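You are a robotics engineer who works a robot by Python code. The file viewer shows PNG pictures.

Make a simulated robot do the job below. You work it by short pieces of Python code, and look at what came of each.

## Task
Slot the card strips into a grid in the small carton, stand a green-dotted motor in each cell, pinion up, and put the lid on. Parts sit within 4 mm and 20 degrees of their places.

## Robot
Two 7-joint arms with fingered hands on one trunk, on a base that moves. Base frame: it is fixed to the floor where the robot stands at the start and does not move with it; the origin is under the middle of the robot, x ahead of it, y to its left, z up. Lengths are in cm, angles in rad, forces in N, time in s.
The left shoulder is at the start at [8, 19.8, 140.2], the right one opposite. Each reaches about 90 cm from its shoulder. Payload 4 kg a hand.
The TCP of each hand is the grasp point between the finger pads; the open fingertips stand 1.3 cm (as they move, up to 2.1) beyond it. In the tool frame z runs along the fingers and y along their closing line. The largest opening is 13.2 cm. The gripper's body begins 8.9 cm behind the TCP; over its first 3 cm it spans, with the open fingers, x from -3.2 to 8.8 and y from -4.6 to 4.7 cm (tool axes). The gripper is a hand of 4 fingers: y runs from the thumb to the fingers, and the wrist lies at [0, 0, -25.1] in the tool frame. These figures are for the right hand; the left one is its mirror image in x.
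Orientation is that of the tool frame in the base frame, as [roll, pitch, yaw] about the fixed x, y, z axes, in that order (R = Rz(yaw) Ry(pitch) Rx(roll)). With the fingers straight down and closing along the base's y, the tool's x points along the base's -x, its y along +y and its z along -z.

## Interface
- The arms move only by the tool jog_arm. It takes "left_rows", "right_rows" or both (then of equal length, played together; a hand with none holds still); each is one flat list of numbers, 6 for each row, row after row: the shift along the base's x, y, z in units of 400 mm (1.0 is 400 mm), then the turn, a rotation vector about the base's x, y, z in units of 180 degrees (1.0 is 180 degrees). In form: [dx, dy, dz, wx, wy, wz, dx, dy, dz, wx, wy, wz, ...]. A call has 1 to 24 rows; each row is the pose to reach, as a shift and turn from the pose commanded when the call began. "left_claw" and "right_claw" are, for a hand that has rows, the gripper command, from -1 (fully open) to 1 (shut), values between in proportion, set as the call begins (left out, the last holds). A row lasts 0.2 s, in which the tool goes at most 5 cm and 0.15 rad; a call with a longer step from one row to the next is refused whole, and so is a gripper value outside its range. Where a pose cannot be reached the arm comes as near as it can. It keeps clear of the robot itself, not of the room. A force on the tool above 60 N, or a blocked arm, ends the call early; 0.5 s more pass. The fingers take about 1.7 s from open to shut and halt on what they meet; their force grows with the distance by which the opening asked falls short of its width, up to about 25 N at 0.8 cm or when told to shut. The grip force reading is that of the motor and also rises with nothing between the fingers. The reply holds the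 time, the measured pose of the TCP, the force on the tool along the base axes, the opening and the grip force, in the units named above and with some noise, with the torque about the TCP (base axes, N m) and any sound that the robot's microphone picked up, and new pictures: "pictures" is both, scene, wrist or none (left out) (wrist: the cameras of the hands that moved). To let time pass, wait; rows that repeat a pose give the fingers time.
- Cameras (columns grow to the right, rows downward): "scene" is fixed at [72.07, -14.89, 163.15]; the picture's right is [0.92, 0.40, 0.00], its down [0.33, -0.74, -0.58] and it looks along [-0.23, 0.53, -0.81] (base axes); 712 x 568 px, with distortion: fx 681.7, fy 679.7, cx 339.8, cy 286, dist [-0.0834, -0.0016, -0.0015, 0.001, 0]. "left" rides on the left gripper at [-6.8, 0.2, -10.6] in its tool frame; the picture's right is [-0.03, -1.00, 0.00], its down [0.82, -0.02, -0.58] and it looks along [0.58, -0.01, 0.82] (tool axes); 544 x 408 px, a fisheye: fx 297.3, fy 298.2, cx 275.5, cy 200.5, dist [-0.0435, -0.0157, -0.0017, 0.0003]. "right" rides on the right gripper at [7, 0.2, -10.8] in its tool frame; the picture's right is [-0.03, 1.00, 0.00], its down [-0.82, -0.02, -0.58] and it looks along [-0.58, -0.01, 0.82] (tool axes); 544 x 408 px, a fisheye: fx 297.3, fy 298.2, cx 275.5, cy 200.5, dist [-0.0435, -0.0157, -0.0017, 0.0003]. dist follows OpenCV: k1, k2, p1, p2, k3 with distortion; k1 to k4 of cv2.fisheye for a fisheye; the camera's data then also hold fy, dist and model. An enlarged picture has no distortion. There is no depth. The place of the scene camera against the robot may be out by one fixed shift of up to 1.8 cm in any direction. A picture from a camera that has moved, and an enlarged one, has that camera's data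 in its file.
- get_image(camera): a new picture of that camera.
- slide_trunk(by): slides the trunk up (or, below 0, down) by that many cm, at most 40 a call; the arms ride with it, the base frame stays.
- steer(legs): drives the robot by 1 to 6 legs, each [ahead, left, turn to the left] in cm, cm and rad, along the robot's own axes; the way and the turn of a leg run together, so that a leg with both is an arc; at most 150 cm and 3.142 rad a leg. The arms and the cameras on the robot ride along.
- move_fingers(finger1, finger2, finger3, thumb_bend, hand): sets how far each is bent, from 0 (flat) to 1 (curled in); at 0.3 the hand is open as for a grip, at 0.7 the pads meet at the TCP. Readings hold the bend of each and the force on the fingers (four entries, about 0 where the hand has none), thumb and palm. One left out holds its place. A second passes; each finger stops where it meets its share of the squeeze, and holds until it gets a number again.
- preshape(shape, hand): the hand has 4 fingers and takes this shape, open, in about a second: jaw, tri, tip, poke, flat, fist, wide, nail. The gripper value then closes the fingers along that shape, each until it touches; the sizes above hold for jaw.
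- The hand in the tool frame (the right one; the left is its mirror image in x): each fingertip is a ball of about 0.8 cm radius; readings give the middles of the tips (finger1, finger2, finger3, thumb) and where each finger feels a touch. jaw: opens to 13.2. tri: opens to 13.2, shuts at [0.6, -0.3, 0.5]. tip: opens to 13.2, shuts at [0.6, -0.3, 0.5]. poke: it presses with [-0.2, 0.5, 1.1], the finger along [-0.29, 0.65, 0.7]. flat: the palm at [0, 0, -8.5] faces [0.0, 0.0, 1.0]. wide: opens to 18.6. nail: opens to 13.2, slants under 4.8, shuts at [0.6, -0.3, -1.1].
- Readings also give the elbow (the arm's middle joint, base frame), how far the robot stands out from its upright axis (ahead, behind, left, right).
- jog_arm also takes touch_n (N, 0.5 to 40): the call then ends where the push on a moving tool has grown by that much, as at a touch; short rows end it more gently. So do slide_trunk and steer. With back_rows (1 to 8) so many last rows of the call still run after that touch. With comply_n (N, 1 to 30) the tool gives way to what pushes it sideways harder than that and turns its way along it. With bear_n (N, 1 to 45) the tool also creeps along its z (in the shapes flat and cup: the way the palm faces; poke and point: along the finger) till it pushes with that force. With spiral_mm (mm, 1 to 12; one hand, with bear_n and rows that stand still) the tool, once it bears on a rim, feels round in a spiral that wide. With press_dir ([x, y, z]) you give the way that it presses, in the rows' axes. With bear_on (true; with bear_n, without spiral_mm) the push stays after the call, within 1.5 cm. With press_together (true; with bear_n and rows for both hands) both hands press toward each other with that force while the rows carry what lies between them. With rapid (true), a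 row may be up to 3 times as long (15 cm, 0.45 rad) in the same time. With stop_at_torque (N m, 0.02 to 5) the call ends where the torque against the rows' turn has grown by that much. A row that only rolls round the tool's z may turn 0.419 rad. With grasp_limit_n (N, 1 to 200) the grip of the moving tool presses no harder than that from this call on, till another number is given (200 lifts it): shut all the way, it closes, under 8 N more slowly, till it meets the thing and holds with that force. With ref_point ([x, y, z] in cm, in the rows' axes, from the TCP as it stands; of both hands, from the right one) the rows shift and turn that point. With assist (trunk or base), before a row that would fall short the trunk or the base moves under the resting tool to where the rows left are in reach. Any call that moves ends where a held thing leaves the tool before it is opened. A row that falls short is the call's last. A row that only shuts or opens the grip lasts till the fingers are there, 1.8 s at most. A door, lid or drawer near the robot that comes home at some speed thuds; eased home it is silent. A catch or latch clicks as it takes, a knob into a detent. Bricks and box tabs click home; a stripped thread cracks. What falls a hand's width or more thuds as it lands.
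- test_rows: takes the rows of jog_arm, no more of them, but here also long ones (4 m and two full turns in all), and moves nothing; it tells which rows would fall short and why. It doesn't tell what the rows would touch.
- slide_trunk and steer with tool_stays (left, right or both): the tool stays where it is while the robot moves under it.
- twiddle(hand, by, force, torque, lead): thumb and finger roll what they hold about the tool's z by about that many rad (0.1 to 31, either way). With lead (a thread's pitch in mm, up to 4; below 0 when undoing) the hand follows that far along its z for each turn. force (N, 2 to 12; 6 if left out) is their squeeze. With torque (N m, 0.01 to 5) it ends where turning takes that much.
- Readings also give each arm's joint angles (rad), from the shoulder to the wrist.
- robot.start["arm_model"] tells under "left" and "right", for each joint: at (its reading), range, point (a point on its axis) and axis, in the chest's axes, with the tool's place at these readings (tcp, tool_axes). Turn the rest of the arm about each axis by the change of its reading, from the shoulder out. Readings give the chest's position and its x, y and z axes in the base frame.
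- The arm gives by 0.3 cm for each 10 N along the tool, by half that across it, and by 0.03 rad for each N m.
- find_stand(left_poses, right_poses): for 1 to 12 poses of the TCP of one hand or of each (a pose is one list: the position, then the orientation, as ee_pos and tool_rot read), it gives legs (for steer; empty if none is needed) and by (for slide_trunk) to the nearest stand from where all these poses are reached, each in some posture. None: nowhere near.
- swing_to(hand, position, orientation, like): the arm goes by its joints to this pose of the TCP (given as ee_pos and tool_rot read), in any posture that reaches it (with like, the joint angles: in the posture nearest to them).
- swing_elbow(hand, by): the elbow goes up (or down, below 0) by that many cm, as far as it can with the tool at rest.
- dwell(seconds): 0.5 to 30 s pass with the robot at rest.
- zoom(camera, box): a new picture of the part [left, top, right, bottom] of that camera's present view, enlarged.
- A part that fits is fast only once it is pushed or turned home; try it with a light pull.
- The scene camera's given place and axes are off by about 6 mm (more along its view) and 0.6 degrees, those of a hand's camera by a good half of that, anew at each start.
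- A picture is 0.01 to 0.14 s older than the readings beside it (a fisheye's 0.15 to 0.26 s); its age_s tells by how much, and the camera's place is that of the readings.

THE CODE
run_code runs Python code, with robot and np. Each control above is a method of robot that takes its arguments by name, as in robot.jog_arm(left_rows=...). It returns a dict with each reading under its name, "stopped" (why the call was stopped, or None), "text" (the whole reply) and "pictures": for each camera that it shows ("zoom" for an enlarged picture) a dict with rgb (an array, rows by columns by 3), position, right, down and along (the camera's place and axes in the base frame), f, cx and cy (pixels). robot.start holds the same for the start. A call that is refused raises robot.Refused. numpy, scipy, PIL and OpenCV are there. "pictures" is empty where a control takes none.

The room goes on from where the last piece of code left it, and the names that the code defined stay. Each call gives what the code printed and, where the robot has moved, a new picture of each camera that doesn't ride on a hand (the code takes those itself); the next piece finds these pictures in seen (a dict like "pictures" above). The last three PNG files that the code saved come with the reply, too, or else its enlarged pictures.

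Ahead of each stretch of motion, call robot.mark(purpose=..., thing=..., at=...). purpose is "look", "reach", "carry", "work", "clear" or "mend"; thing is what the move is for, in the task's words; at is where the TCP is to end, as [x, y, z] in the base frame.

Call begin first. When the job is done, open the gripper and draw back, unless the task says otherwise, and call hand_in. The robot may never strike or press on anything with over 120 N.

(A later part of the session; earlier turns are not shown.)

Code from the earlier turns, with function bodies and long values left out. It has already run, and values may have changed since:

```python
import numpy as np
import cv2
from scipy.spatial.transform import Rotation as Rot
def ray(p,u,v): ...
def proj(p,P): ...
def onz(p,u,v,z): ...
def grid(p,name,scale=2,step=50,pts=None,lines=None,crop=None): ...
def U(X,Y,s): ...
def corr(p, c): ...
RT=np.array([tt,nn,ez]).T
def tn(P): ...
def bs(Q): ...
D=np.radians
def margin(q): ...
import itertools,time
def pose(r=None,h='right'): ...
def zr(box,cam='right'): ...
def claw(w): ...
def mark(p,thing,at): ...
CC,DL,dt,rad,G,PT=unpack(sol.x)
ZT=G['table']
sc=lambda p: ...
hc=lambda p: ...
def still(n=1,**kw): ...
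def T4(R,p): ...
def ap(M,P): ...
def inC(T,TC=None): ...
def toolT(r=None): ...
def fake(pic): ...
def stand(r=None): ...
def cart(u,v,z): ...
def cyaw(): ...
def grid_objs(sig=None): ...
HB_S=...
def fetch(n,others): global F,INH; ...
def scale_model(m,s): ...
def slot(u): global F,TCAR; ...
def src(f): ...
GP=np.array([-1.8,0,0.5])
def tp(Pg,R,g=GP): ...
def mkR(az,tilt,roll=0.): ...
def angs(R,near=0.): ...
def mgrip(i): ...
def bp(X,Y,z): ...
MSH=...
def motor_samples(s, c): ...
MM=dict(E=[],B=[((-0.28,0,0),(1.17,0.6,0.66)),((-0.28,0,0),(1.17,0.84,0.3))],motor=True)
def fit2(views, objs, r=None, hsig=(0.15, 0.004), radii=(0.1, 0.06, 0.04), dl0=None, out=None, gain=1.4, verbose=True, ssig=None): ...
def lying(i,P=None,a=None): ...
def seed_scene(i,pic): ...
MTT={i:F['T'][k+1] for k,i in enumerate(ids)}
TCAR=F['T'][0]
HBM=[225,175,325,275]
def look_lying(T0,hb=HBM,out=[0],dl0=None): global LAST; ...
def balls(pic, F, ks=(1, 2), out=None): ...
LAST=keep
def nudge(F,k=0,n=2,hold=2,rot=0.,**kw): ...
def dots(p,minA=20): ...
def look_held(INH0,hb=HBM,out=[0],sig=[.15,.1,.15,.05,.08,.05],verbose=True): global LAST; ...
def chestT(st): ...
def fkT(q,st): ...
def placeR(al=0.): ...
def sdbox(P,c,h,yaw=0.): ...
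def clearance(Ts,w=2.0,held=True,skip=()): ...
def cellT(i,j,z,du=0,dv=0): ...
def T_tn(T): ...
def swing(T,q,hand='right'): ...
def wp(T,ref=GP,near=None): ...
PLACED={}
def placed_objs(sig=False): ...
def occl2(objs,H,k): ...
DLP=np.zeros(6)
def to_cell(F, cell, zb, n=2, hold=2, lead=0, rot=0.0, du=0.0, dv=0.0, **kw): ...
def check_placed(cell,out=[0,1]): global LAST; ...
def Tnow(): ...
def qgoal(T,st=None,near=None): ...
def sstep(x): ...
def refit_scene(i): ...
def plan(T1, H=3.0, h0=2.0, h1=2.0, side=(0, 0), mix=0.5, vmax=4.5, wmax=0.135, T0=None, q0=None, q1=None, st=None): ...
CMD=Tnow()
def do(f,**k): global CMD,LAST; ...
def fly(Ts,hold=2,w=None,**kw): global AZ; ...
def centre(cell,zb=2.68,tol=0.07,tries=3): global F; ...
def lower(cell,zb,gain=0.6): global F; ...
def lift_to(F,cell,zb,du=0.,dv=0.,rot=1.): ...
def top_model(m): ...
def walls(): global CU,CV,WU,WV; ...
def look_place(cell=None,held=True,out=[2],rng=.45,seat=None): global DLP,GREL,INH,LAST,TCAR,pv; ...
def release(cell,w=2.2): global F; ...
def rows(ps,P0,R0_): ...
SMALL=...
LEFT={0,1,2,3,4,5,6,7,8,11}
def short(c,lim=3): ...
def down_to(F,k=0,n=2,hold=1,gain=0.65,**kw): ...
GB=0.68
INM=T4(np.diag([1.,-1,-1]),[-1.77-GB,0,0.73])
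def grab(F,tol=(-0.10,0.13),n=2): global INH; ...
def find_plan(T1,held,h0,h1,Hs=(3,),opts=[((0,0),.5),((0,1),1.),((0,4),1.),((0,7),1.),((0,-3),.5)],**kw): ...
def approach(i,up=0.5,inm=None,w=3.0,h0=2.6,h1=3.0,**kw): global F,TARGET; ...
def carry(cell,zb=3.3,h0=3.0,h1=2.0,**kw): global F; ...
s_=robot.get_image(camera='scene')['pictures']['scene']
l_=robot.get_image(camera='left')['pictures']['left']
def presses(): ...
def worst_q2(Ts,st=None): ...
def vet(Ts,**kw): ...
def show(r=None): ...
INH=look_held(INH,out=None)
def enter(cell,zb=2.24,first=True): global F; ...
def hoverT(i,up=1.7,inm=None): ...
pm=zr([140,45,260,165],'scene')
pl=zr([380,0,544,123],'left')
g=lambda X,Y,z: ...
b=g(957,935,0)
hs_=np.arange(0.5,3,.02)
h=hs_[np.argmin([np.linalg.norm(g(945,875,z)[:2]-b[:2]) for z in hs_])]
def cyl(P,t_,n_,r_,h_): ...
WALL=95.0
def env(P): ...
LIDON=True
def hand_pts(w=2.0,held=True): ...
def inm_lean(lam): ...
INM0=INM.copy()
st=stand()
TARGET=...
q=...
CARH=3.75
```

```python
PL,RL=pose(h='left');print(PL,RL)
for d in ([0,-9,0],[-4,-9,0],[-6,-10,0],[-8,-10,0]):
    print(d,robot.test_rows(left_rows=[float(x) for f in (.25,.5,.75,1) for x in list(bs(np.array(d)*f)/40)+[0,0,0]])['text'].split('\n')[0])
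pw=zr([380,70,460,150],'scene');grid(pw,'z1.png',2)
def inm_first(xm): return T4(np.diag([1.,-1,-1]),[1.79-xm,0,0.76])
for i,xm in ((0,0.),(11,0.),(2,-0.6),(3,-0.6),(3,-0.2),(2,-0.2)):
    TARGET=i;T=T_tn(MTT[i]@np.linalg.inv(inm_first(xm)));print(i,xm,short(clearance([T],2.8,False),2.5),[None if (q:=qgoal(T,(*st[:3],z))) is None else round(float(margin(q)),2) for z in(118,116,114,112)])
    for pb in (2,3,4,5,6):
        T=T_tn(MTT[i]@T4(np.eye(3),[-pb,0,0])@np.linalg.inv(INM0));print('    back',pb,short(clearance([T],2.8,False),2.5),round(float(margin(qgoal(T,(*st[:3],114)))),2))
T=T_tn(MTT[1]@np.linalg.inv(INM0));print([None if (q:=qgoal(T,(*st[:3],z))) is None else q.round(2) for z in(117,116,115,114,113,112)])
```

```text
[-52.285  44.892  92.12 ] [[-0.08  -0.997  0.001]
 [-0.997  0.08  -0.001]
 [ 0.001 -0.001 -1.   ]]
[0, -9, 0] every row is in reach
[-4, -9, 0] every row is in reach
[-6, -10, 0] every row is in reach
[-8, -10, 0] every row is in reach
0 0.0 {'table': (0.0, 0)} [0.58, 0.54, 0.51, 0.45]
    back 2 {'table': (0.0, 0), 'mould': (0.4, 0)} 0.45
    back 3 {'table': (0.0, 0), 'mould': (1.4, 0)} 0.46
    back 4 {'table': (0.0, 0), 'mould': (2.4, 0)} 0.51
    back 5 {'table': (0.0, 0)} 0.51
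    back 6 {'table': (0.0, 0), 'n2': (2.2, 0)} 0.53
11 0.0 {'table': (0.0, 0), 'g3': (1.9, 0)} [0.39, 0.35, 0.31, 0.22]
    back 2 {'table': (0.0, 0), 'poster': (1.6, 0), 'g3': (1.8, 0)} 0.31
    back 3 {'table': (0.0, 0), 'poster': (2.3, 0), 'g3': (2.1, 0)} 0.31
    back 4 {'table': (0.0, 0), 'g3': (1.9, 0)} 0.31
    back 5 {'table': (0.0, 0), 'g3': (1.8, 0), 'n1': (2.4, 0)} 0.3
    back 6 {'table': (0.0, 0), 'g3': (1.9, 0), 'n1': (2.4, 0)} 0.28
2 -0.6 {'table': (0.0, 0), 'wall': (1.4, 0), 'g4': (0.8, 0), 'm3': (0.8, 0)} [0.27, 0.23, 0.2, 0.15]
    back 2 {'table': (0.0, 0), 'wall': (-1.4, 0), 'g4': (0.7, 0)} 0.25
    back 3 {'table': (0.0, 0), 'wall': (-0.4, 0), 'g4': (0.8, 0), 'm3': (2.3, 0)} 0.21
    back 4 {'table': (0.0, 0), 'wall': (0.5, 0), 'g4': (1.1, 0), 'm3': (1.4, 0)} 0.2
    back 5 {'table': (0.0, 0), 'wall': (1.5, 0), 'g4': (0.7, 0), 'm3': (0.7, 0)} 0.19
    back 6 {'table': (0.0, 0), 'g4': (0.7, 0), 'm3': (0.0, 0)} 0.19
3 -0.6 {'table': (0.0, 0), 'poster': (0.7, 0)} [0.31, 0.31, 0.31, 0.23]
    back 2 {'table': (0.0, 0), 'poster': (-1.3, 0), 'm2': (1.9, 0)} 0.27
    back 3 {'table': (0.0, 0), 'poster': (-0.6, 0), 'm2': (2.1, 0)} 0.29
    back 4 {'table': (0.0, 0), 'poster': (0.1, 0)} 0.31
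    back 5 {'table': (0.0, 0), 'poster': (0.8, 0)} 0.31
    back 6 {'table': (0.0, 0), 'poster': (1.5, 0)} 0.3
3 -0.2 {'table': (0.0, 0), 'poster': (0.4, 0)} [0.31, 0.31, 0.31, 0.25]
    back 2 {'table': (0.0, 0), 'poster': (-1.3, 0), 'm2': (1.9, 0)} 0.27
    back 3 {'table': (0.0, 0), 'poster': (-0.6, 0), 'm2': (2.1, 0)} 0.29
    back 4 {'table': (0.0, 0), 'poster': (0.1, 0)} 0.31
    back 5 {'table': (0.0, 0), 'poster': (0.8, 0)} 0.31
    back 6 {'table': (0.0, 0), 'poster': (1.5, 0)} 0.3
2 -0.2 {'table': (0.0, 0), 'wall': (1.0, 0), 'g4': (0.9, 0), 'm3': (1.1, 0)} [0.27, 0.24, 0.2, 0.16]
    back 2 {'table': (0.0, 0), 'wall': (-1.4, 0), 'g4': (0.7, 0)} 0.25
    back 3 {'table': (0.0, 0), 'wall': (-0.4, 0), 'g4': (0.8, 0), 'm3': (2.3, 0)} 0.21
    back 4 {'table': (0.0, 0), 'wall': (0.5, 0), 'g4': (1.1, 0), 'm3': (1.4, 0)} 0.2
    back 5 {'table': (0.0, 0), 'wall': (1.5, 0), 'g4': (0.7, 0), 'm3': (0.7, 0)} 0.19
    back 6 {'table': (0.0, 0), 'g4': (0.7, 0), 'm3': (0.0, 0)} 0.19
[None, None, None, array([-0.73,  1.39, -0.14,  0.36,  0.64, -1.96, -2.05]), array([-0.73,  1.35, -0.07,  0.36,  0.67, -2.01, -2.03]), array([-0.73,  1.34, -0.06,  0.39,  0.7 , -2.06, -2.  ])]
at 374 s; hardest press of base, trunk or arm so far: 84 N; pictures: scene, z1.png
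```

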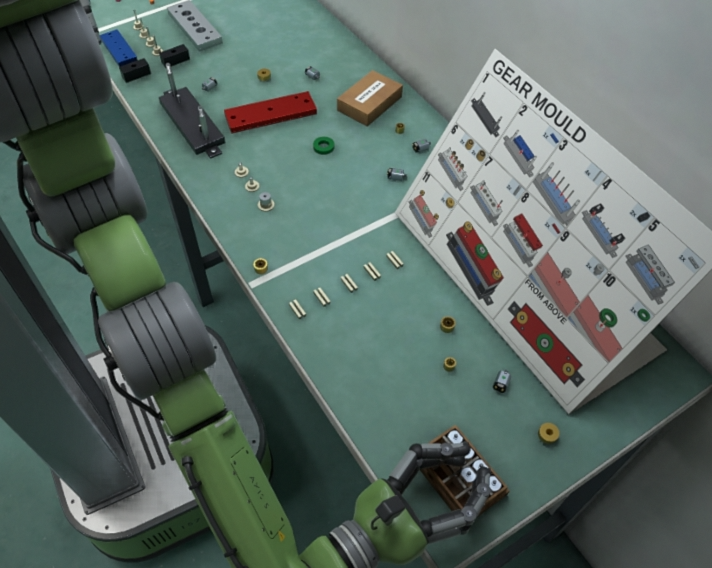

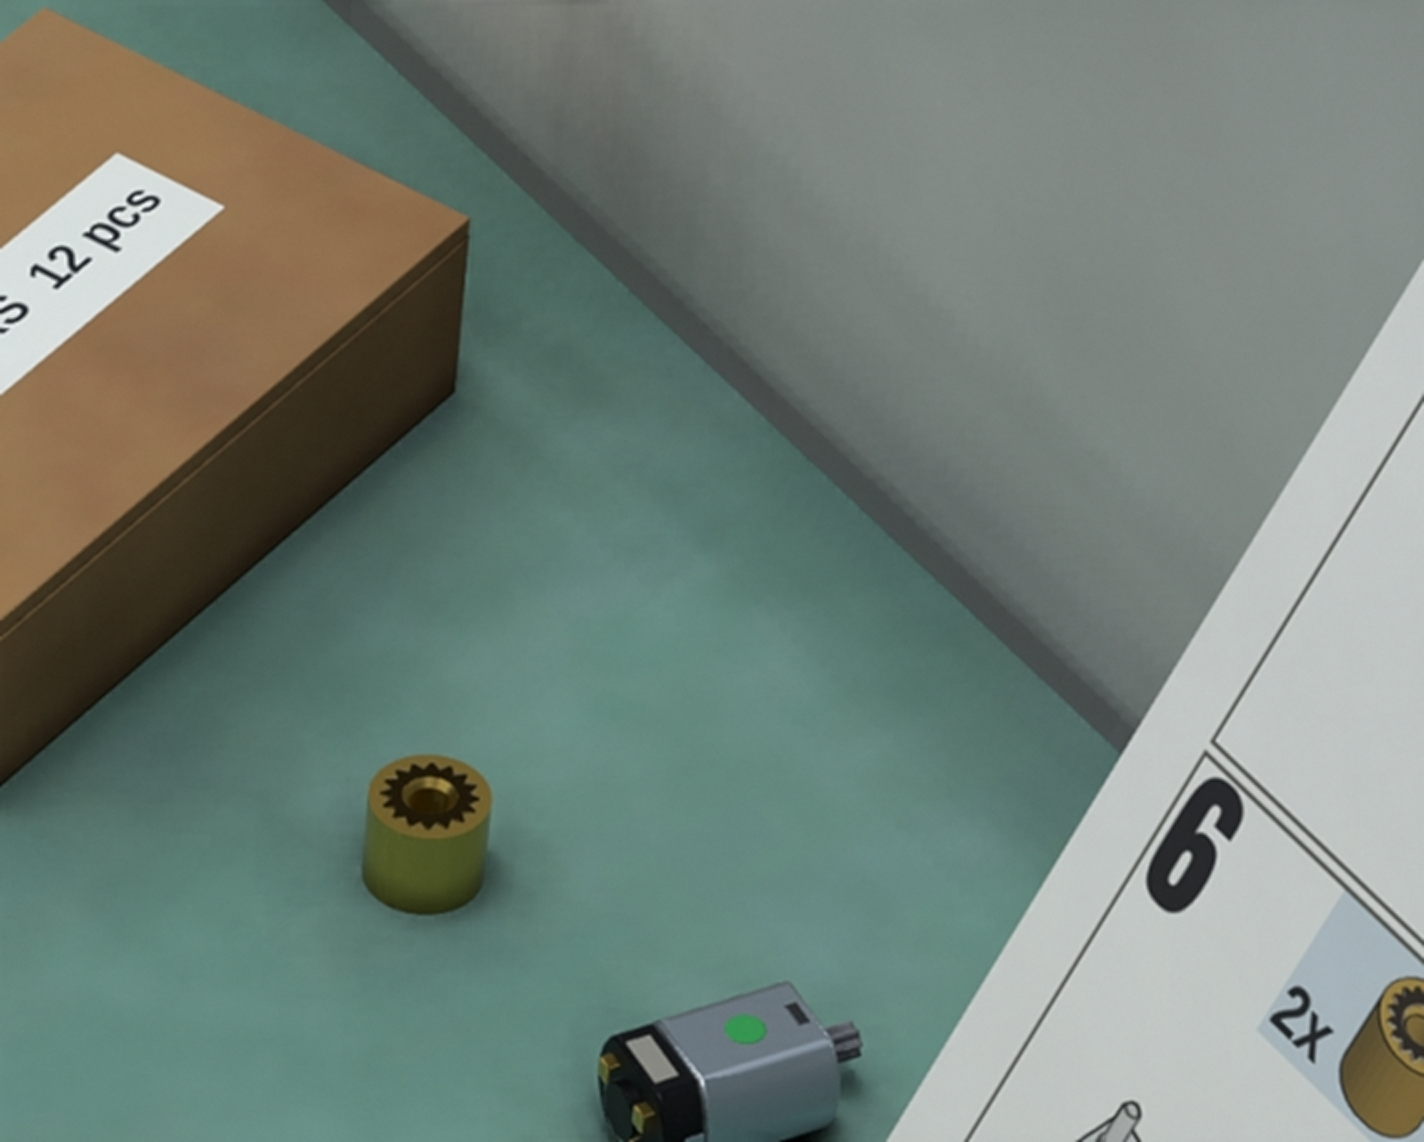

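```python
def plist(T): return [float(x) for x in bs(T[:3,3])]+[float(x) for x in Rot.from_matrix(RT@T[:3,:3]).as_euler('xyz')]
Ts_={'m1':T_tn(MTT[1]@np.linalg.inv(INM0)),'m0':T_tn(MTT[0]@np.linalg.inv(inm_first(0))),'m2':T_tn(MTT[2]@np.linalg.inv(inm_first(-.6))),'m3':T_tn(MTT[3]@np.linalg.inv(inm_first(-.6))),'m11':T_tn(MTT[11]@np.linalg.inv(inm_first(0))),
 'cR':T_tn(TCAR@cellT(3,2,3.7)@np.linalg.inv(INM0)),'cL':T_tn(TCAR@cellT(0,2,3.7)@np.linalg.inv(INM0)),'lid':T4(mkR(D(109.2-180),0),[-14.62,85.8,ZT+2.3]),'lidc':T4(mkR(cyaw()+np.pi,0),cart(0,0,3.6))}
r=robot.find_stand(right_poses=[plist(T) for T in Ts_.values()]);print(r['text'])
for dt,dn,z in [(0,0,113),(-5,1,124),(-6,1,124),(-7,1,124),(-7,2,126),(-8,2,126),(-6,3,126),(-9,0,124),(-5,0,120),(-4,0,118)]:
    s2=(st[0]+dt,st[1]+dn,st[2],z);o=[]
    for k,T in Ts_.items():
        q=qgoal(T,s2);W=ap(np.linalg.inv(chestT(s2))@T,[0,0,-25.1])-[7.86,-19.9,0];o.append('%s %.1f/%s'%(k,np.linalg.norm(W),'-' if q is None else '%.2f'%margin(q)))
    print(dt,dn,z,o)
ql=corr(l_,CC['l'])
print('boxes',[tn(onz(ql,*U(X,Y,2),0)).round() for X,Y in[(630,520),(780,460),(540,562),(630,578)]],'base',[tn(onz(ql,*U(X,Y,2),24)).round() for X,Y in[(708,290),(750,355),(727,172)]])
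print('leg',[tn(onz(sc(s_),*U(X,Y,2),0)).round() for X,Y in[(406,612),(425,605)]],'base',[tn(onz(sc(s_),*U(X,Y,2),24)).round() for X,Y in[(350,643),(440,680),(530,870),(175,712)]],'wall',[tn(onz(sc(pw),*U(X,Y,2),ZT)).round(1) for X,Y in[(325,2),(1120,750)]])
```

```text
solution.py:74: UserWarning: Gimbal lock detected. Setting third angle to zero since it is not possible to uniquely determine all angles.
legs: [[7.5, 7.5, 0.0]]
by: -10.0
0 0 113 ['m1 64.5/0.33', 'm0 60.3/0.46', 'm2 56.4/0.19', 'm3 49.0/0.28', 'm11 48.6/0.26', 'cR 49.8/0.32', 'cL 43.9/0.30', 'lid 62.7/0.53', 'lidc 45.3/0.11']
-5 1 124 ['m1 63.0/0.49', 'm0 58.0/0.63', 'm2 56.8/0.39', 'm3 49.7/0.22', 'm11 53.7/0.61', 'cR 60.4/0.31', 'cL 54.9/0.29', 'lid 61.7/0.56', 'lidc 51.1/0.52']
-6 1 124 ['m1 62.4/0.56', 'm0 57.2/0.63', 'm2 56.6/0.40', 'm3 49.6/0.22', 'm11 54.4/0.62', 'cR 61.1/0.31', 'cL 55.6/0.29', 'lid 61.3/0.65', 'lidc 52.0/0.57']
-7 1 124 ['m1 61.9/0.62', 'm0 56.4/0.63', 'm2 56.5/0.42', 'm3 49.5/0.22', 'm11 55.1/0.63', 'cR 61.9/0.31', 'cL 56.3/0.29', 'lid 61.0/0.62', 'lidc 52.8/0.58']
-7 2 126 ['m1 61.7/0.61', 'm0 56.5/0.68', 'm2 56.2/0.45', 'm3 49.3/0.22', 'm11 55.1/0.65', 'cR 63.2/0.29', 'cL 57.8/0.27', 'lid 60.7/0.66', 'lidc 53.0/0.60']
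-8 2 126 ['m1 61.2/0.64', 'm0 55.8/0.66', 'm2 56.1/0.46', 'm3 49.2/0.22', 'm11 55.8/0.66', 'cR 64.0/0.29', 'cL 58.5/0.27', 'lid 60.3/0.70', 'lidc 53.8/0.61']
-6 3 126 ['m1 61.4/0.58', 'm0 56.7/0.69', 'm2 55.4/0.43', 'm3 48.5/0.22', 'm11 53.8/0.63', 'cR 62.5/0.27', 'cL 57.2/0.24', 'lid 60.2/0.68', 'lidc 51.7/0.58']
-9 0 124 ['m1 61.7/0.61', 'm0 55.5/0.63', 'm2 57.2/0.46', 'm3 50.3/0.20', 'm11 57.1/0.63', 'cR 63.5/0.33', 'cL 57.8/0.32', 'lid 61.2/0.64', 'lidc 54.9/0.58']
-5 0 120 ['m1 62.8/0.49', 'm0 57.5/0.58', 'm2 56.6/0.35', 'm3 49.4/0.22', 'm11 53.3/0.51', 'cR 57.9/0.33', 'cL 52.2/0.31', 'lid 61.7/0.56', 'lidc 50.6/0.45']
-4 0 118 ['m1 62.9/0.51', 'm0 57.8/0.51', 'm2 56.4/0.30', 'm3 49.1/0.24', 'm11 52.1/0.45', 'cR 55.9/0.33', 'cL 50.1/0.31', 'lid 61.7/0.57', 'lidc 49.3/0.36']
boxes [array([-37., -59.,   0.]), array([ -0., -42.,  -0.]), array([-61., -74.,   0.]), array([-36., -83.,   0.])] base [array([-30.,  15.,  24.]), array([-22.,   3.,  24.]), array([-28.,  34.,  24.])]
leg [array([-45.,  51.,   0.]), array([-45.,  54.,   0.])] base [array([-28.,  40.,  24.]), array([-17.,  47.,  24.]), array([10., 45., 24.]), array([-30.,  18.,  24.])] wall [array([-20.8,  95.3,  79.9]), array([-2.5, 95.3, 79.9])]
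at 374 s; hardest press of base, trunk or arm so far: 84 N; pictures: scene
```

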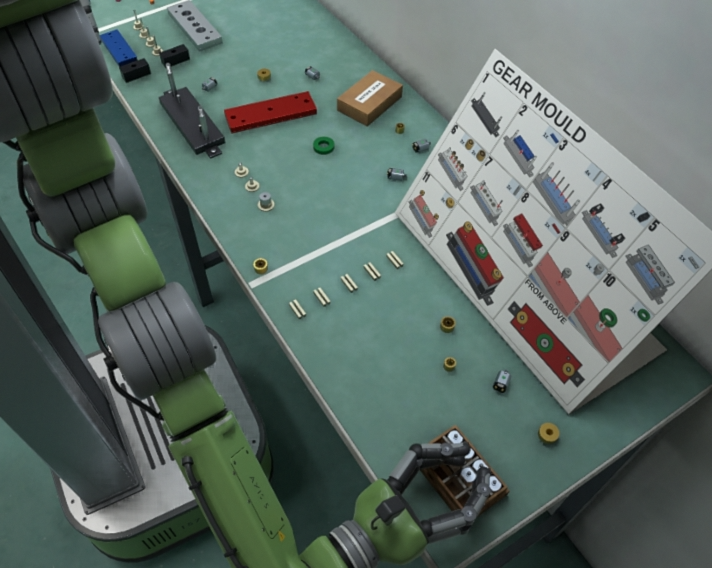

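```python
WALL=95.3;TARGET=0
T1=T_tn(MTT[0]@np.linalg.inv(inm_first(0)));Tgoal=T1.copy();T1[:3,3]+=np.array([0.05,0.3,0.1])+[7,-1,6+3.0]
Ts=find_plan(T1,False,2.8,0.3,Hs=(1.5,),opts=[((0,-6),1.),((0,-3),1.),((0,0),1.),((0,-9),1.)])
for T in Ts[::3]: print(ap(T,GP).round(1),ap(T,[0,0,-25.1]).round(1),qgoal(T).round(2))
print(short(clearance([T4(np.eye(3),np.array([-7,1,0])*f)@T1 for f in np.linspace(0,1,8)]+[T4(np.eye(3),[-7,1,-z])@T1 for z in range(10)],3.,False),4))
```

```text
worst q2 -0.25  rows 29 no ik [] margin 0.32 clear(mid) {'table': (4.8, 0), 'poster': (4.7, 12), 'carton': (2.1, 1)} top z 92 | every row is in reach True
[52.6 55.9 85.7] [53.6 30.3 87.6] [ 1.49 -0.06  0.77  0.48  2.19 -1.96  0.26]
[47.2 61.2 88.1] [54.6 37.  92.7] [ 1.33 -0.1   0.82  0.64  2.14 -2.08  0.39]
[38.2 66.4 88.9] [52.9 47.2 97.4] [ 1.08 -0.14  0.97  0.64  2.07 -2.24  0.44]
[28.5 69.5 89.5] [ 47.3  57.3 102. ] [ 0.81 -0.21  1.18  0.56  1.98 -2.36  0.41]
[18.6 71.2 90. ] [ 37.8  66.3 106.3] [ 0.5  -0.23  1.27  0.6   1.89 -2.46  0.42]
[ 8.7 71.9 90.4] [ 25.   73.  110.2] [ 0.17 -0.18  1.27  0.66  1.78 -2.54  0.42]
[-1.4 71.9 90.7] [  9.9  76.3 113.3] [-0.17 -0.08  1.3   0.56  1.55 -2.51  0.29]
[-11.9  70.9  90.8] [ -6.   75.2 115.4] [-0.5   0.09  1.26  0.43  1.26 -2.41  0.09]
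[-22.9  68.   90.7] [-21.1  69.1 116.3] [-0.81  0.29  1.02  0.51  1.01 -2.36 -0.06]
[-28.8  65.1  90.4] [-28.1  63.6 116. ] [-0.98  0.38  0.88  0.56  0.84 -2.29 -0.17]
{'table': (0.1, 17), 'mould': (2.9, 16), 'posts': (3.2, 17), 'n2': (3.3, 17)}
at 374 s; hardest press of base, trunk or arm so far: 84 N; pictures: scene
```

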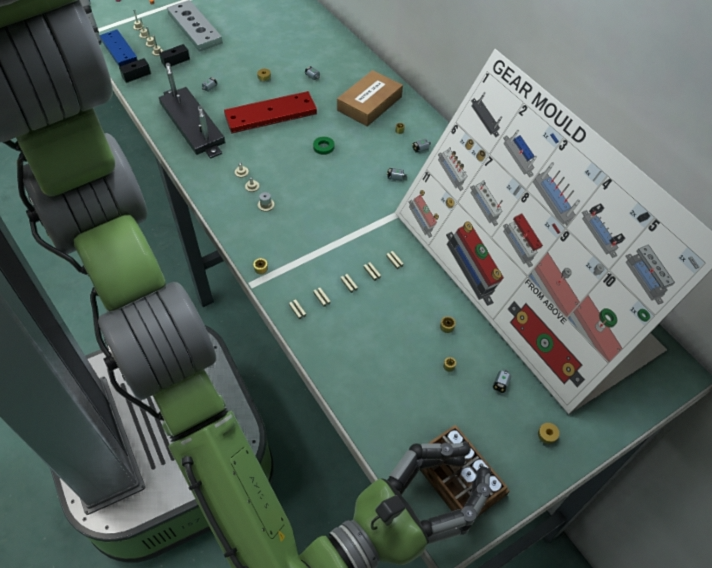

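```python
mark('reach','green-dotted motor',Tgoal[:3,3]);fly(Ts,w=3.0,hold=0)
do(robot.steer,legs=[[0.45,7.06,0.0]]);print(stand(),pose(h='left')[0])
assert not LAST['stopped']
do(robot.slide_trunk,by=-6.0);print(stand(),pose(h='left')[0]);time.sleep(0.7)
F=look_lying(MTT[0],hb=[200,40,350,190]);print(F['T'][0][:3,3]-MTT[0][:3,3])
```

```text
t=378.1 stop None | P [14.52 70.8  91.56] ang [-170.9  -48.4  -17.2] F [ 0.4 -0.4 -0.7] w 2.93 ff [0.0, 0.1, 0.0, 0.0, 0.1, 0.0] q [ 0.4  -0.25  1.4   0.48  1.8  -2.44  0.34] []
t=382.1 stop None | P [-28.34  63.34  90.54] ang [-70.5  -0.3  -0. ] F [ 0.   0.1 -0.2] w 2.93 ff [0.0, 0.1, 0.0, 0.1, 0.0, 0.1] q [-0.99  0.36  0.86  0.61  0.86 -2.33 -0.15] []
t=383.8 stop None | P [-35.53  64.21  90.38] ang [-70.3  -0.5   0.1] F [-0.7 -1.1 -0.5] w 2.93 ff [0.1, 0.1, 0.1, 0.0, 0.0, 0.1] q [-0.99  0.36  0.86  0.61  0.86 -2.33 -0.15] []
(np.float64(-13.990215429925076), np.float64(25.318964675205148), np.float64(1.4958082090796676), np.float64(129.4)) [-59.444  45.748  91.95 ]
t=384.9 stop None | P [-35.29  64.14  84.55] ang [-70.1  -0.3   0. ] F [ 0.  -0.7 -0.2] w 2.93 ff [0.0, 0.0, 0.0, 0.0, 0.1, 0.0] q [-0.99  0.36  0.85  0.62  0.86 -2.33 -0.14] []
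(np.float64(-13.579727915381417), np.float64(25.31898476922427), np.float64(1.4958082090796676), np.float64(123.38)) [-59.29  46.02  86.01]
  fit (view,obj,n,median px): [(0, 0, 208, 0.25)]
  motor in tool [1.673 0.608 4.268] [179.85  -0.08  -0.47] true-reading [ 0.328 -0.144  0.396] dl [ 0.233 -0.027  0.527] [ 0.18  -0.068  0.   ]
[0. 0. 0.]
at 385 s; hardest press of base, trunk or arm so far: 84 N; pictures: scene, z1.png
```

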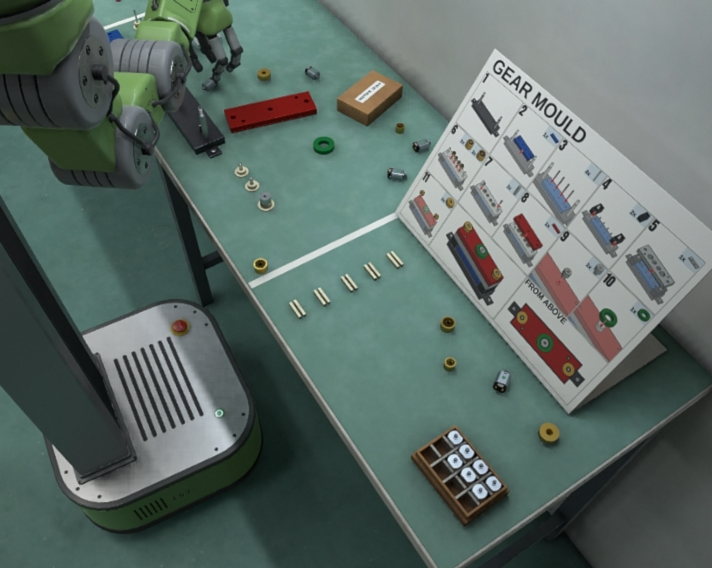

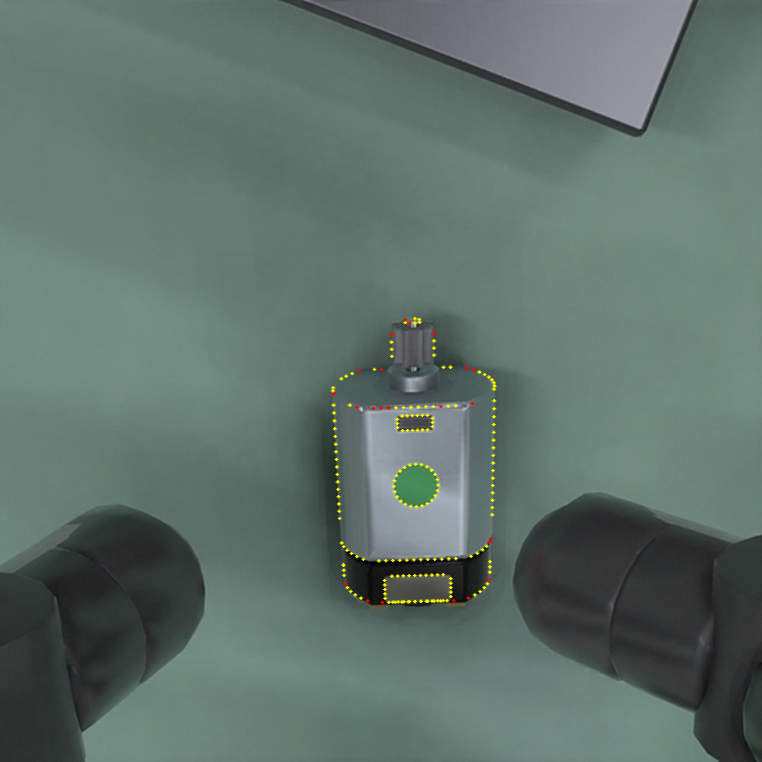

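```python
def first_grasp(F,xm,n=5,z=0.82):
    global INM,GB
    keep=(INM,GB);INM=inm_first(xm);INM[2,3]=z;GB=xm
    try:
        down_to(F,n=n,hold=1,gain=0.85);time.sleep(0.5);F=look_lying(F['T'][0],hb=[215,95,335,215],out=None);e=inC(F['T'][0],F['tool'])[0]-INM[:3,3]
        if e[2]>0.2 or abs(e[1])>0.35 or abs(e[0])>0.5: nudge(F,n=1);F=look_lying(F['T'][0],hb=[215,95,335,215],out=None)
    finally: INM,GB=keep
    still(3,right_claw=claw(0.5),grasp_limit_n=3,pictures='none');ff=LAST['right_finger forces'];assert min(ff[0],ff[4])>1.2,ff
    return F
def draw_back(F,i,dist,side=0.,n=5):
    # lifts the motor a little, sets it down 'dist' further back, opens and brings the other pair to its front end
    M=np.linalg.inv(F['tool'])@F['T'][0];d=F['T'][0][:3,:3]@np.array([-dist,side,0]);o=[]
    for k in range(1,n+2):
        f=sstep(min(1,(k-0.3)/n)) if k<=n else 1.;o+=list((d*f+[0,0,0.45*(k<n)+0.15*(k==n)])/40)+[0,0,0]
    mark('carry','green-dotted motor',pose()[0]+tn(d));do(robot.jog_arm,right_rows=[float(x) for x in o],pictures='none')
    MTT[i]=T4(np.eye(3),d)@F['T'][0];fw=F['tool'][:3,:3]@np.array([M[0,3]-INM[0,3]-0.05,0,0]);fw[2]=0;o=[]
    for f,h in [(0,0),(0,.15),(.15,.4),(.5,.5),(.85,.5),(1,.45),(1,.4)]: o+=list((fw*f+[0,0,h])/40)+[0,0,0]
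    mark('reach','green-dotted motor',pose()[0]+tn(fw));do(robot.jog_arm,right_rows=[float(x) for x in o],right_claw=claw(3.0),pictures='none');time.sleep(0.6)
    return look_lying(MTT[i],hb=[220,160,330,270])
F=first_grasp(F,0.)
F=draw_back(F,0,3.5)
```

```text
correction [-0.511 -0.081 -3.45 ] [0. 0. 0.]
t=386.1 stop None | P [-36.07  64.09  81.43] ang [-70.1  -0.1  -0.2] F [-1.1 -0.2  5.3] w 2.99 ff [2.6, 1.9, 0.6, 0.0, 0.7, 0.0] q [-1.    0.39  0.74  0.63  0.78 -2.2  -0.22] []
  fit (view,obj,n,median px): [(0, 0, 216, 0.26)]
  motor in tool [ 1.856 -0.119  0.703] [-179.92    0.1    -0.42] true-reading [ 0.367 -0.166 -0.045] dl [0.221 0.028 0.203] [ 0.17 -0.01  0.  ]
t=387.2 stop None | P [-36.09  64.13  81.43] ang [-70.3  -0.2  -0.2] F [-1.2 -0.3  6.2] w 1.25 ff [9.1, 0.0, 0.1, 0.0, 5.1, 0.0] q [-1.    0.4   0.74  0.63  0.78 -2.2  -0.22] []
t=388.6 stop None | P [-37.09  67.29  81.48] ang [-70.2  -0.5  -0.1] F [ 1.4 -2.9  6.4] w 1.16 ff [9.3, 0.1, 0.0, 0.1, 6.4, 0.0] q [-0.96  0.58  0.58  0.54  0.73 -2.11 -0.31] []
t=392.1 stop None | P [-35.63  63.49  81.45] ang [-70.2  -0.6   0. ] F [ 0.2 -0.3 -0.3] w 3.1 ff [0.1, 0.0, 0.0, 0.0, 0.0, 0.0] q [-1.    0.36  0.79  0.63  0.8  -2.22 -0.2 ] []
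  fit (view,obj,n,median px): [(0, 0, 219, 0.41)]
  motor in tool [-2.3    0.061  0.785] [179.92  -0.52   0.64] true-reading [ 0.291 -0.128  0.035] dl [ 0.315 -0.014  0.322] [-0.011  0.075  0.   ]
at 392 s; hardest press of base, trunk or arm so far: 84 N; pictures: scene, z1.png
```

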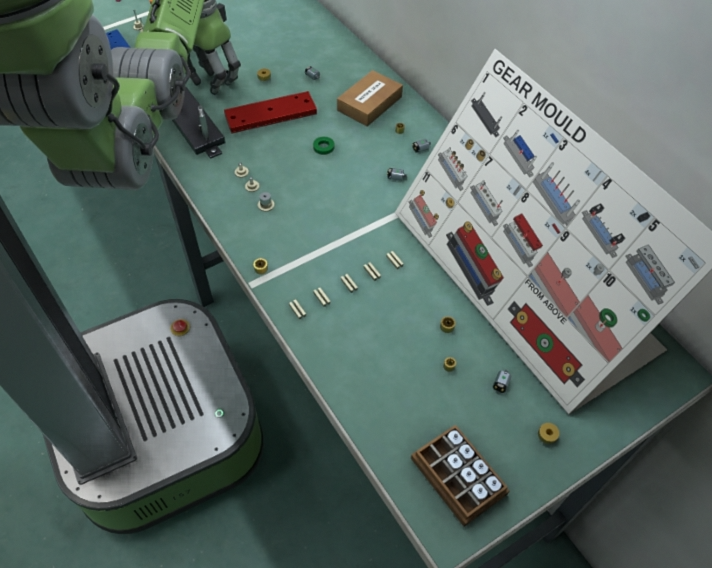

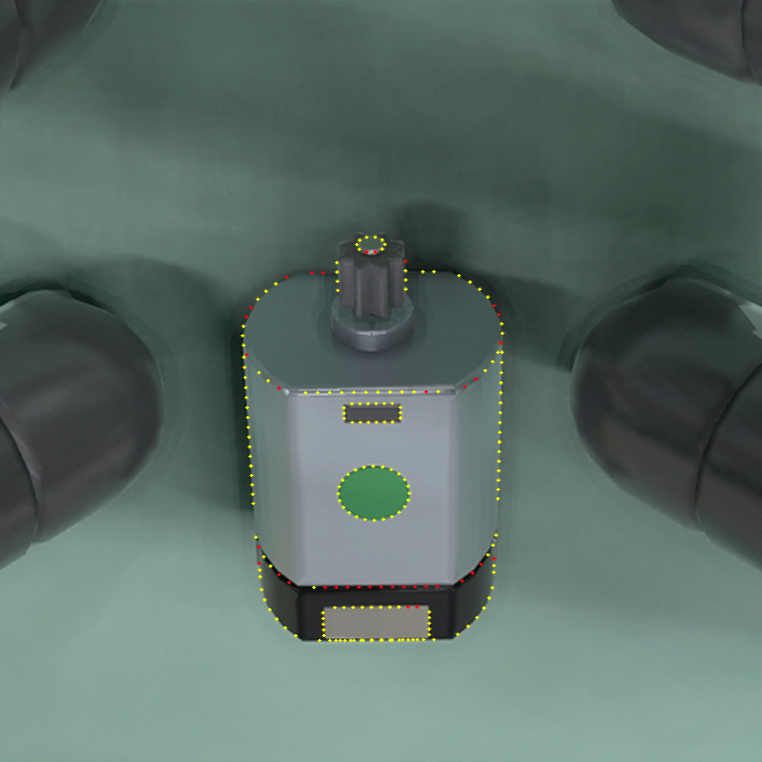

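```python
grab(F,n=1)
PB=np.array([0.15,0.35,0.25]);DLP[:]=np.r_[bs([-.3,-.3,-.25]),0,0,0]
OPT2=[((0,-6),1.),((0,-4),1.),((0,-2),1.),((0,0),1.),((0,-8),1.)]
T1=T_tn(TCAR@cellT(0,1,3.5+1.53)@np.linalg.inv(INH));T1[:3,3]+=PB
Ts=find_plan(T1,True,5.0,2.0,Hs=(2.,3.5),opts=OPT2)
mark('carry','green-dotted motor',T1[:3,3]-[0,0,1.3]);fly(Ts)
F=look_place((0,1),out=[2],rng=.65);print('  commanded-true',CMD[:3,3]-tn(F['tool'][:3,3]))
```

```text
correction [-0.009 -0.107 -0.06 ] [0. 0. 0.]
t=392.9 stop None | P [-35.74  63.46  81.52] ang [-70.2  -0.6   0. ] F [0.1 0.4 0.4] w 3.1 ff [0.1, 0.1, 0.0, 0.1, 0.1, 0.1] q [-1.    0.36  0.79  0.63  0.8  -2.22 -0.2 ] []
  fit (view,obj,n,median px): [(0, 0, 220, 0.38)]
  motor in tool [-2.289  0.032  0.659] [179.88  -0.52   0.62] true-reading [ 0.37  -0.102 -0.162] dl [0.19  0.165 0.107] [-0.186  0.039 -0.   ]
  nudge [ 0.017 -0.164  0.066]
t=393.6 stop None | P [-35.75  63.29  81.53] ang [-70.2  -0.6   0. ] F [-0.4 -0.1 -0.2] w 3.1 ff [0.1, 0.0, 0.1, 0.0, 0.0, 0.0] q [-1.    0.35  0.79  0.63  0.8  -2.22 -0.2 ] []
  fit (view,obj,n,median px): [(0, 0, 220, 0.36)]
  motor in tool [-2.434 -0.038  0.707] [179.95  -0.62   0.62] true-reading [ 0.37  -0.081 -0.118] dl [0.277 0.192 0.13 ] [-0.104  0.075 -0.   ]
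t=399.2 stop None | P [-35.76  63.29  81.53] ang [-70.2  -0.6   0. ] F [-0.  -0.9  0. ] w 1.62 ff [0.0, 2.2, 2.2, 0.0, 0.1, 0.0] q [-1.    0.35  0.79  0.63  0.8  -2.22 -0.2 ] []
  fit (view,obj,n,median px): [(0, 0, 182, 0.41)]
  in hand [-2.455 -0.004  0.715] [ 0.023  0.166 -0.901] sd [0.02  0.003 0.021] [0.224 0.176 0.102]
  worst q2 -0.32  rows 30 no ik [] margin 0.25 clear(mid) {'table': (4.9, 24), 'poster': (2.4, 13), 'carton': (2.1, 24), 'mould': (5.5, 0), 'posts': (4.9, 0), 'plate': (4.7, 3), 'g2': (5.0, 19), 'g3': (4.9, 21), 'n2': (4.8, 1), 'ring': (5.7, 7), 'm3': (5.9, 11)} top z 91 | every row is in reach True
t=404.6 stop None | P [ 9.67 73.43 90.51] ang [-179.1  -47.7  -18.1] F [-0.9 -0.7 -0.9] w 1.62 ff [0.0, 2.2, 2.2, 0.0, 0.1, 0.0] q [ 0.44 -0.3   1.59  0.43  1.78 -2.38  0.42] []
t=408.5 stop None | P [47.78 55.49 87.72] ang [ 92.3 -89.9  -0.8] F [-0.3  0.1  0.5] w 1.62 ff [0.1, 2.1, 2.1, 0.0, 0.0, 0.0] q [ 1.52 -0.15  1.17  0.24  2.21 -2.    0.34] []
  in hand [-2.465  0.012  0.718] [-0.064 -0.285 -0.926] sd [0.031 0.003 0.032] [0.24  0.222 0.111]
  px [(0, 0, 304, 0.27), (0, 1, 180, 0.39), (1, 0, 620, 0.36), (1, 1, 109, 0.3), (2, 0, 104, 0.15), (2, 1, 180, 0.31)] 
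  carton moved [ 0.002 -0.004  0.   ] [ 0.    0.   -0.06] drot [ 0.02 -0.    0.03] CU [-3.677 -1.266  1.181  3.631] CV [ 2.024 -0.027 -2.052] W [2.07 2.15 2.14 2.16] [1.75 1.75 1.7 ]
  ==> back face vs cell [-0.091  0.285  3.642] turn (about u,v,z) [ 0.  -0.   0.1] in hand [-2.455  0.013  0.71 ]
  commanded-true [0.248 0.046 0.105]
at 410 s; hardest press of base, trunk or arm so far: 84 N; pictures: scene, z1.png
```

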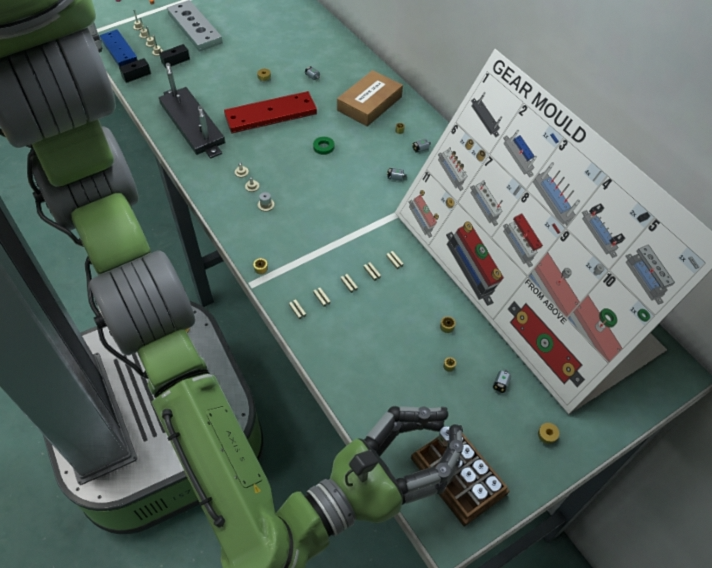

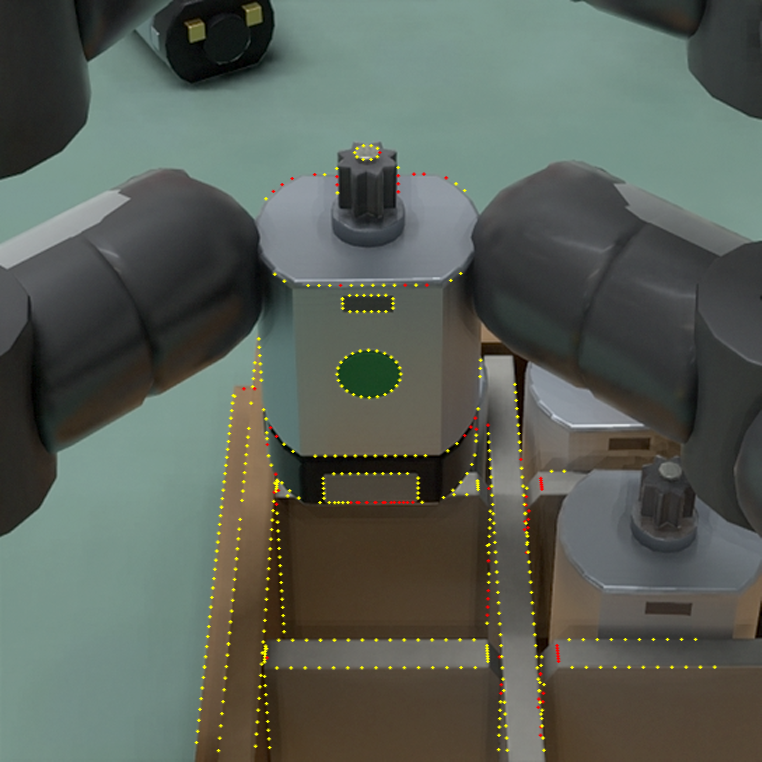

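```python
DU=0.035
ok=enter((0,1),zb=2.26);print(ok)
if ok: ok=release((0,1),w=2.05);print(ok)
```

```text
t=413.3 stop None | P [47.6  55.15 86.7 ] ang [ 92.1 -89.9  -1. ] F [ 0.9 -0.4  0.5] w 1.62 ff [0.0, 2.1, 2.0, 0.0, 0.1, 0.0] q [ 1.52 -0.13  1.13  0.23  2.21 -2.01  0.31] []
  in hand [-2.448  0.011  0.702] [ 0.032 -0.464 -0.93 ] sd [0.025 0.003 0.026] [0.224 0.189 0.111]
  px [(0, 0, 266, 0.29), (0, 1, 177, 0.39), (1, 0, 634, 0.36), (1, 1, 109, 0.42), (2, 0, 130, 0.16), (2, 1, 180, 0.32)] 
  carton moved [0.001 0.001 0.   ] [ 0.    0.   -0.02] drot [ 0.15  0.08 -0.02] CU [-3.681 -1.271  1.18   3.63 ] CV [ 2.024 -0.03  -2.054] W [2.06 2.16 2.14 2.16] [1.75 1.76 1.69]
  ==> back face vs cell [-0.174  0.091  2.625] turn (about u,v,z) [0.3 0.1 0.3] in hand [-2.437  0.01   0.692]
t=416.8 stop None | P [47.94 55.05 86.72] ang [ 92.1 -89.9  -0.9] F [ 0.9 -0.3  0.2] w 1.62 ff [0.0, 2.1, 2.1, 0.0, 0.0, 0.1] q [ 1.53 -0.12  1.12  0.23  2.21 -2.01  0.31] []
  in hand [-2.436  0.013  0.69 ] [-0.06  -0.539 -0.921] sd [0.027 0.003 0.028] [0.236 0.199 0.11 ]
  px [(0, 0, 271, 0.51), (0, 1, 178, 0.45), (1, 0, 642, 0.37), (1, 1, 111, 0.44), (2, 0, 133, 0.13), (2, 1, 181, 0.33)] 
  carton moved [-0. -0.  0.] [0.   0.   0.01] drot [0.12 0.18 0.06] CU [-3.68  -1.27   1.181  3.63 ] CV [ 2.024 -0.03  -2.053] W [2.06 2.16 2.14 2.16] [1.75 1.75 1.69]
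  ==> back face vs cell [-0.04   0.014  2.591] turn (about u,v,z) [0.3 0.1 0.5] in hand [-2.442  0.022  0.694]
t=420.6 stop None | P [47.85 54.91 86.38] ang [ 92.4 -89.9  -0.8] F [1.1 0.  0.3] w 1.62 ff [0.0, 2.1, 2.1, 0.0, 0.0, 0.0] q [ 1.53 -0.1   1.08  0.26  2.22 -2.02  0.32] []
  in hand [-2.358  0.006  0.738] [ 0.327  1.52  -0.715] sd [0.042 0.004 0.044] [0.411 0.321 0.215]
  px [(0, 0, 265, 0.31), (0, 1, 105, 0.27), (1, 0, 662, 0.37), (1, 1, 113, 0.36), (2, 0, 164, 0.21), (2, 1, 98, 0.59)] 
  carton moved [ 0.    -0.001  0.   ] [0.   0.   0.02] drot [0.16 0.13 0.07] CU [-3.677 -1.266  1.181  3.631] CV [ 2.023 -0.043 -2.066] W [2.07 2.15 2.14 2.16] [1.75 1.78 1.67]
  ==> back face vs cell [ 0.054 -0.24   2.433] turn (about u,v,z) [-0.2  0.5  0.7] in hand [-2.268  0.017  0.655]
False
at 422 s; hardest press of base, trunk or arm so far: 84 N; pictures: scene, z1.png
```

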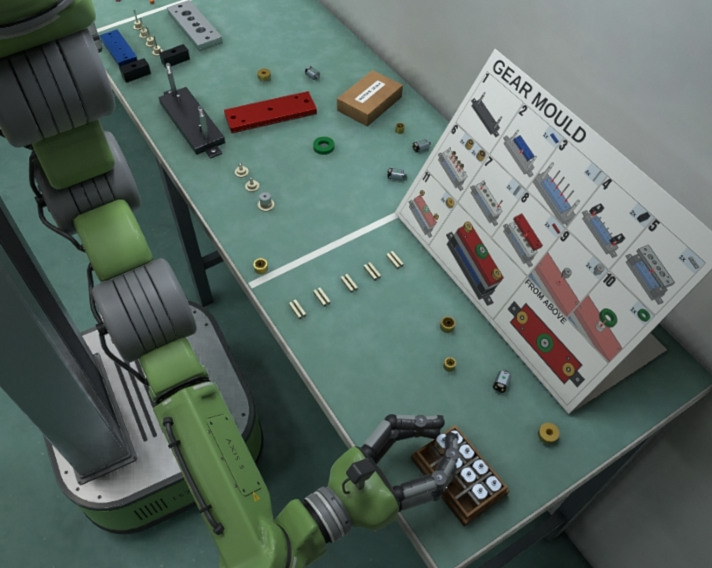

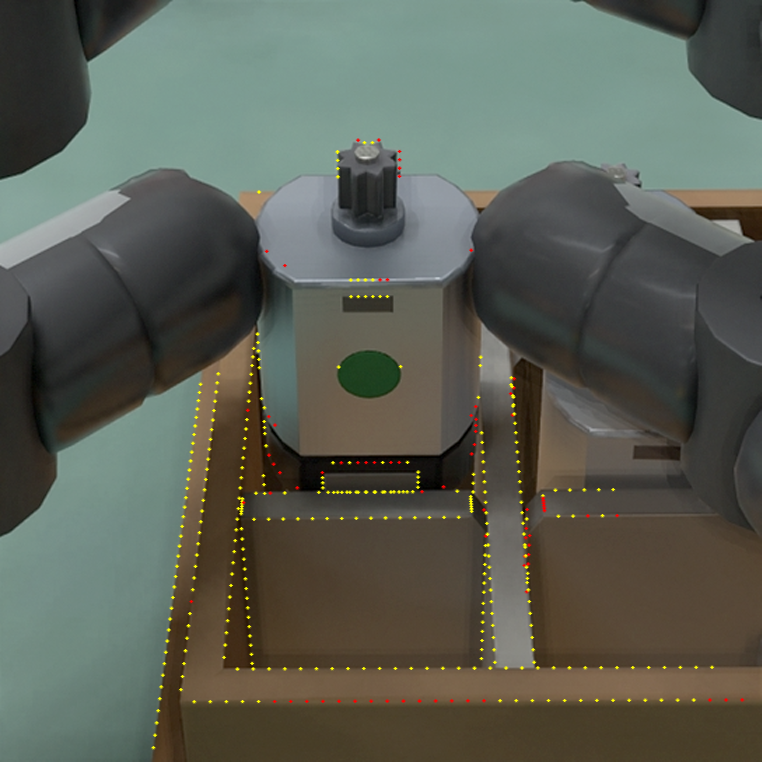

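```python
def dots(p,minA=20):
    im=cv2.GaussianBlur(p['rgb'].astype(np.float32),(0,0),1.5);m=((im[...,1]>1.55*im[...,0]+2)&(im[...,1]>1.38*im[...,2]+2)&(im[...,1]>18)).astype(np.uint8)
    n,lab,st,cen=cv2.connectedComponentsWithStats(m);H,W=m.shape
    return [(cen[k],st[k,4]) for k in range(1,n) if st[k,4]>minA and st[k,4]>0.68*st[k,2]*st[k,3] and st[k,0]>0 and st[k,1]>0 and st[k,0]+st[k,2]<W and st[k,1]+st[k,3]<H]
def look_held(INH0,hb=HBM,out=[0],sig=[.15,.1,.15,.05,.08,.05],verbose=True):
    global LAST
    pic=zr(hb);keep=LAST;LAST=fake(pic)
    try:
        T0=toolT()@INH0;d=dots(pic,200);q=hc(pic);P0=ap(T0,[0,0,MSH['H']]);u0=proj(q,P0)[0];Fs=[];seeds=[T0]
        if d:
            c=min(d,key=lambda x:np.linalg.norm(x[0]-u0))[0];o,dd=ray(q,*c)
            if np.linalg.norm(c-u0)>2: seeds.append(T4(np.eye(3),o+dd*((P0-o)@dd)-P0)@T0)
        for T in seeds: Fs.append(fit2([(pic,'h')],[dict(m=MM,T=T,sig=sig,held=True)],hsig=(1e-4,1e-5),radii=(0.07,0.04,0.03),out=out,verbose=verbose))
        F=max(Fs,key=lambda F:F['n'][0][2]/(0.3+F['n'][0][3]))
    finally: LAST=keep
    M=np.linalg.inv(F['tool'])@F['T'][0];print('  in hand',M[:3,3],np.degrees(Rot.from_matrix(INM[:3,:3].T@M[:3,:3]).as_rotvec()),F['n']);return M
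print(dots(zr(HBM),100))
INH=T4(INM0[:3,:3]@Rot.from_rotvec(D(np.array([0,-0.5,-0.92]))).as_matrix(),[-2.44,0.015,0.695])
F=look_place((0,1),rng=.2)
```

```text
[(array([261.229, 324.837]), np.int32(1618))]
  in hand [-2.442  0.009  0.695] [ 0.202 -0.553 -0.936] [(0, 0, 164, 0.3253486642141078)]
  px [(0, 0, 265, 0.24), (0, 1, 154, 0.3), (1, 0, 664, 0.4), (1, 1, 103, 0.39), (2, 0, 163, 0.19), (2, 1, 156, 0.3)] 
  carton moved [-0.001 -0.     0.   ] [ 0.    0.   -0.01] drot [0.05 0.06 0.08] CU [-3.679 -1.268  1.182  3.631] CV [ 2.023 -0.041 -2.065] W [2.06 2.16 2.14 2.16] [1.75 1.78 1.67]
  ==> back face vs cell [ 0.053 -0.162  2.242] turn (about u,v,z) [0.6 0.2 0.7] in hand [-2.433  0.006  0.692]
at 425 s; hardest press of base, trunk or arm so far: 84 N; pictures: z1.png
```

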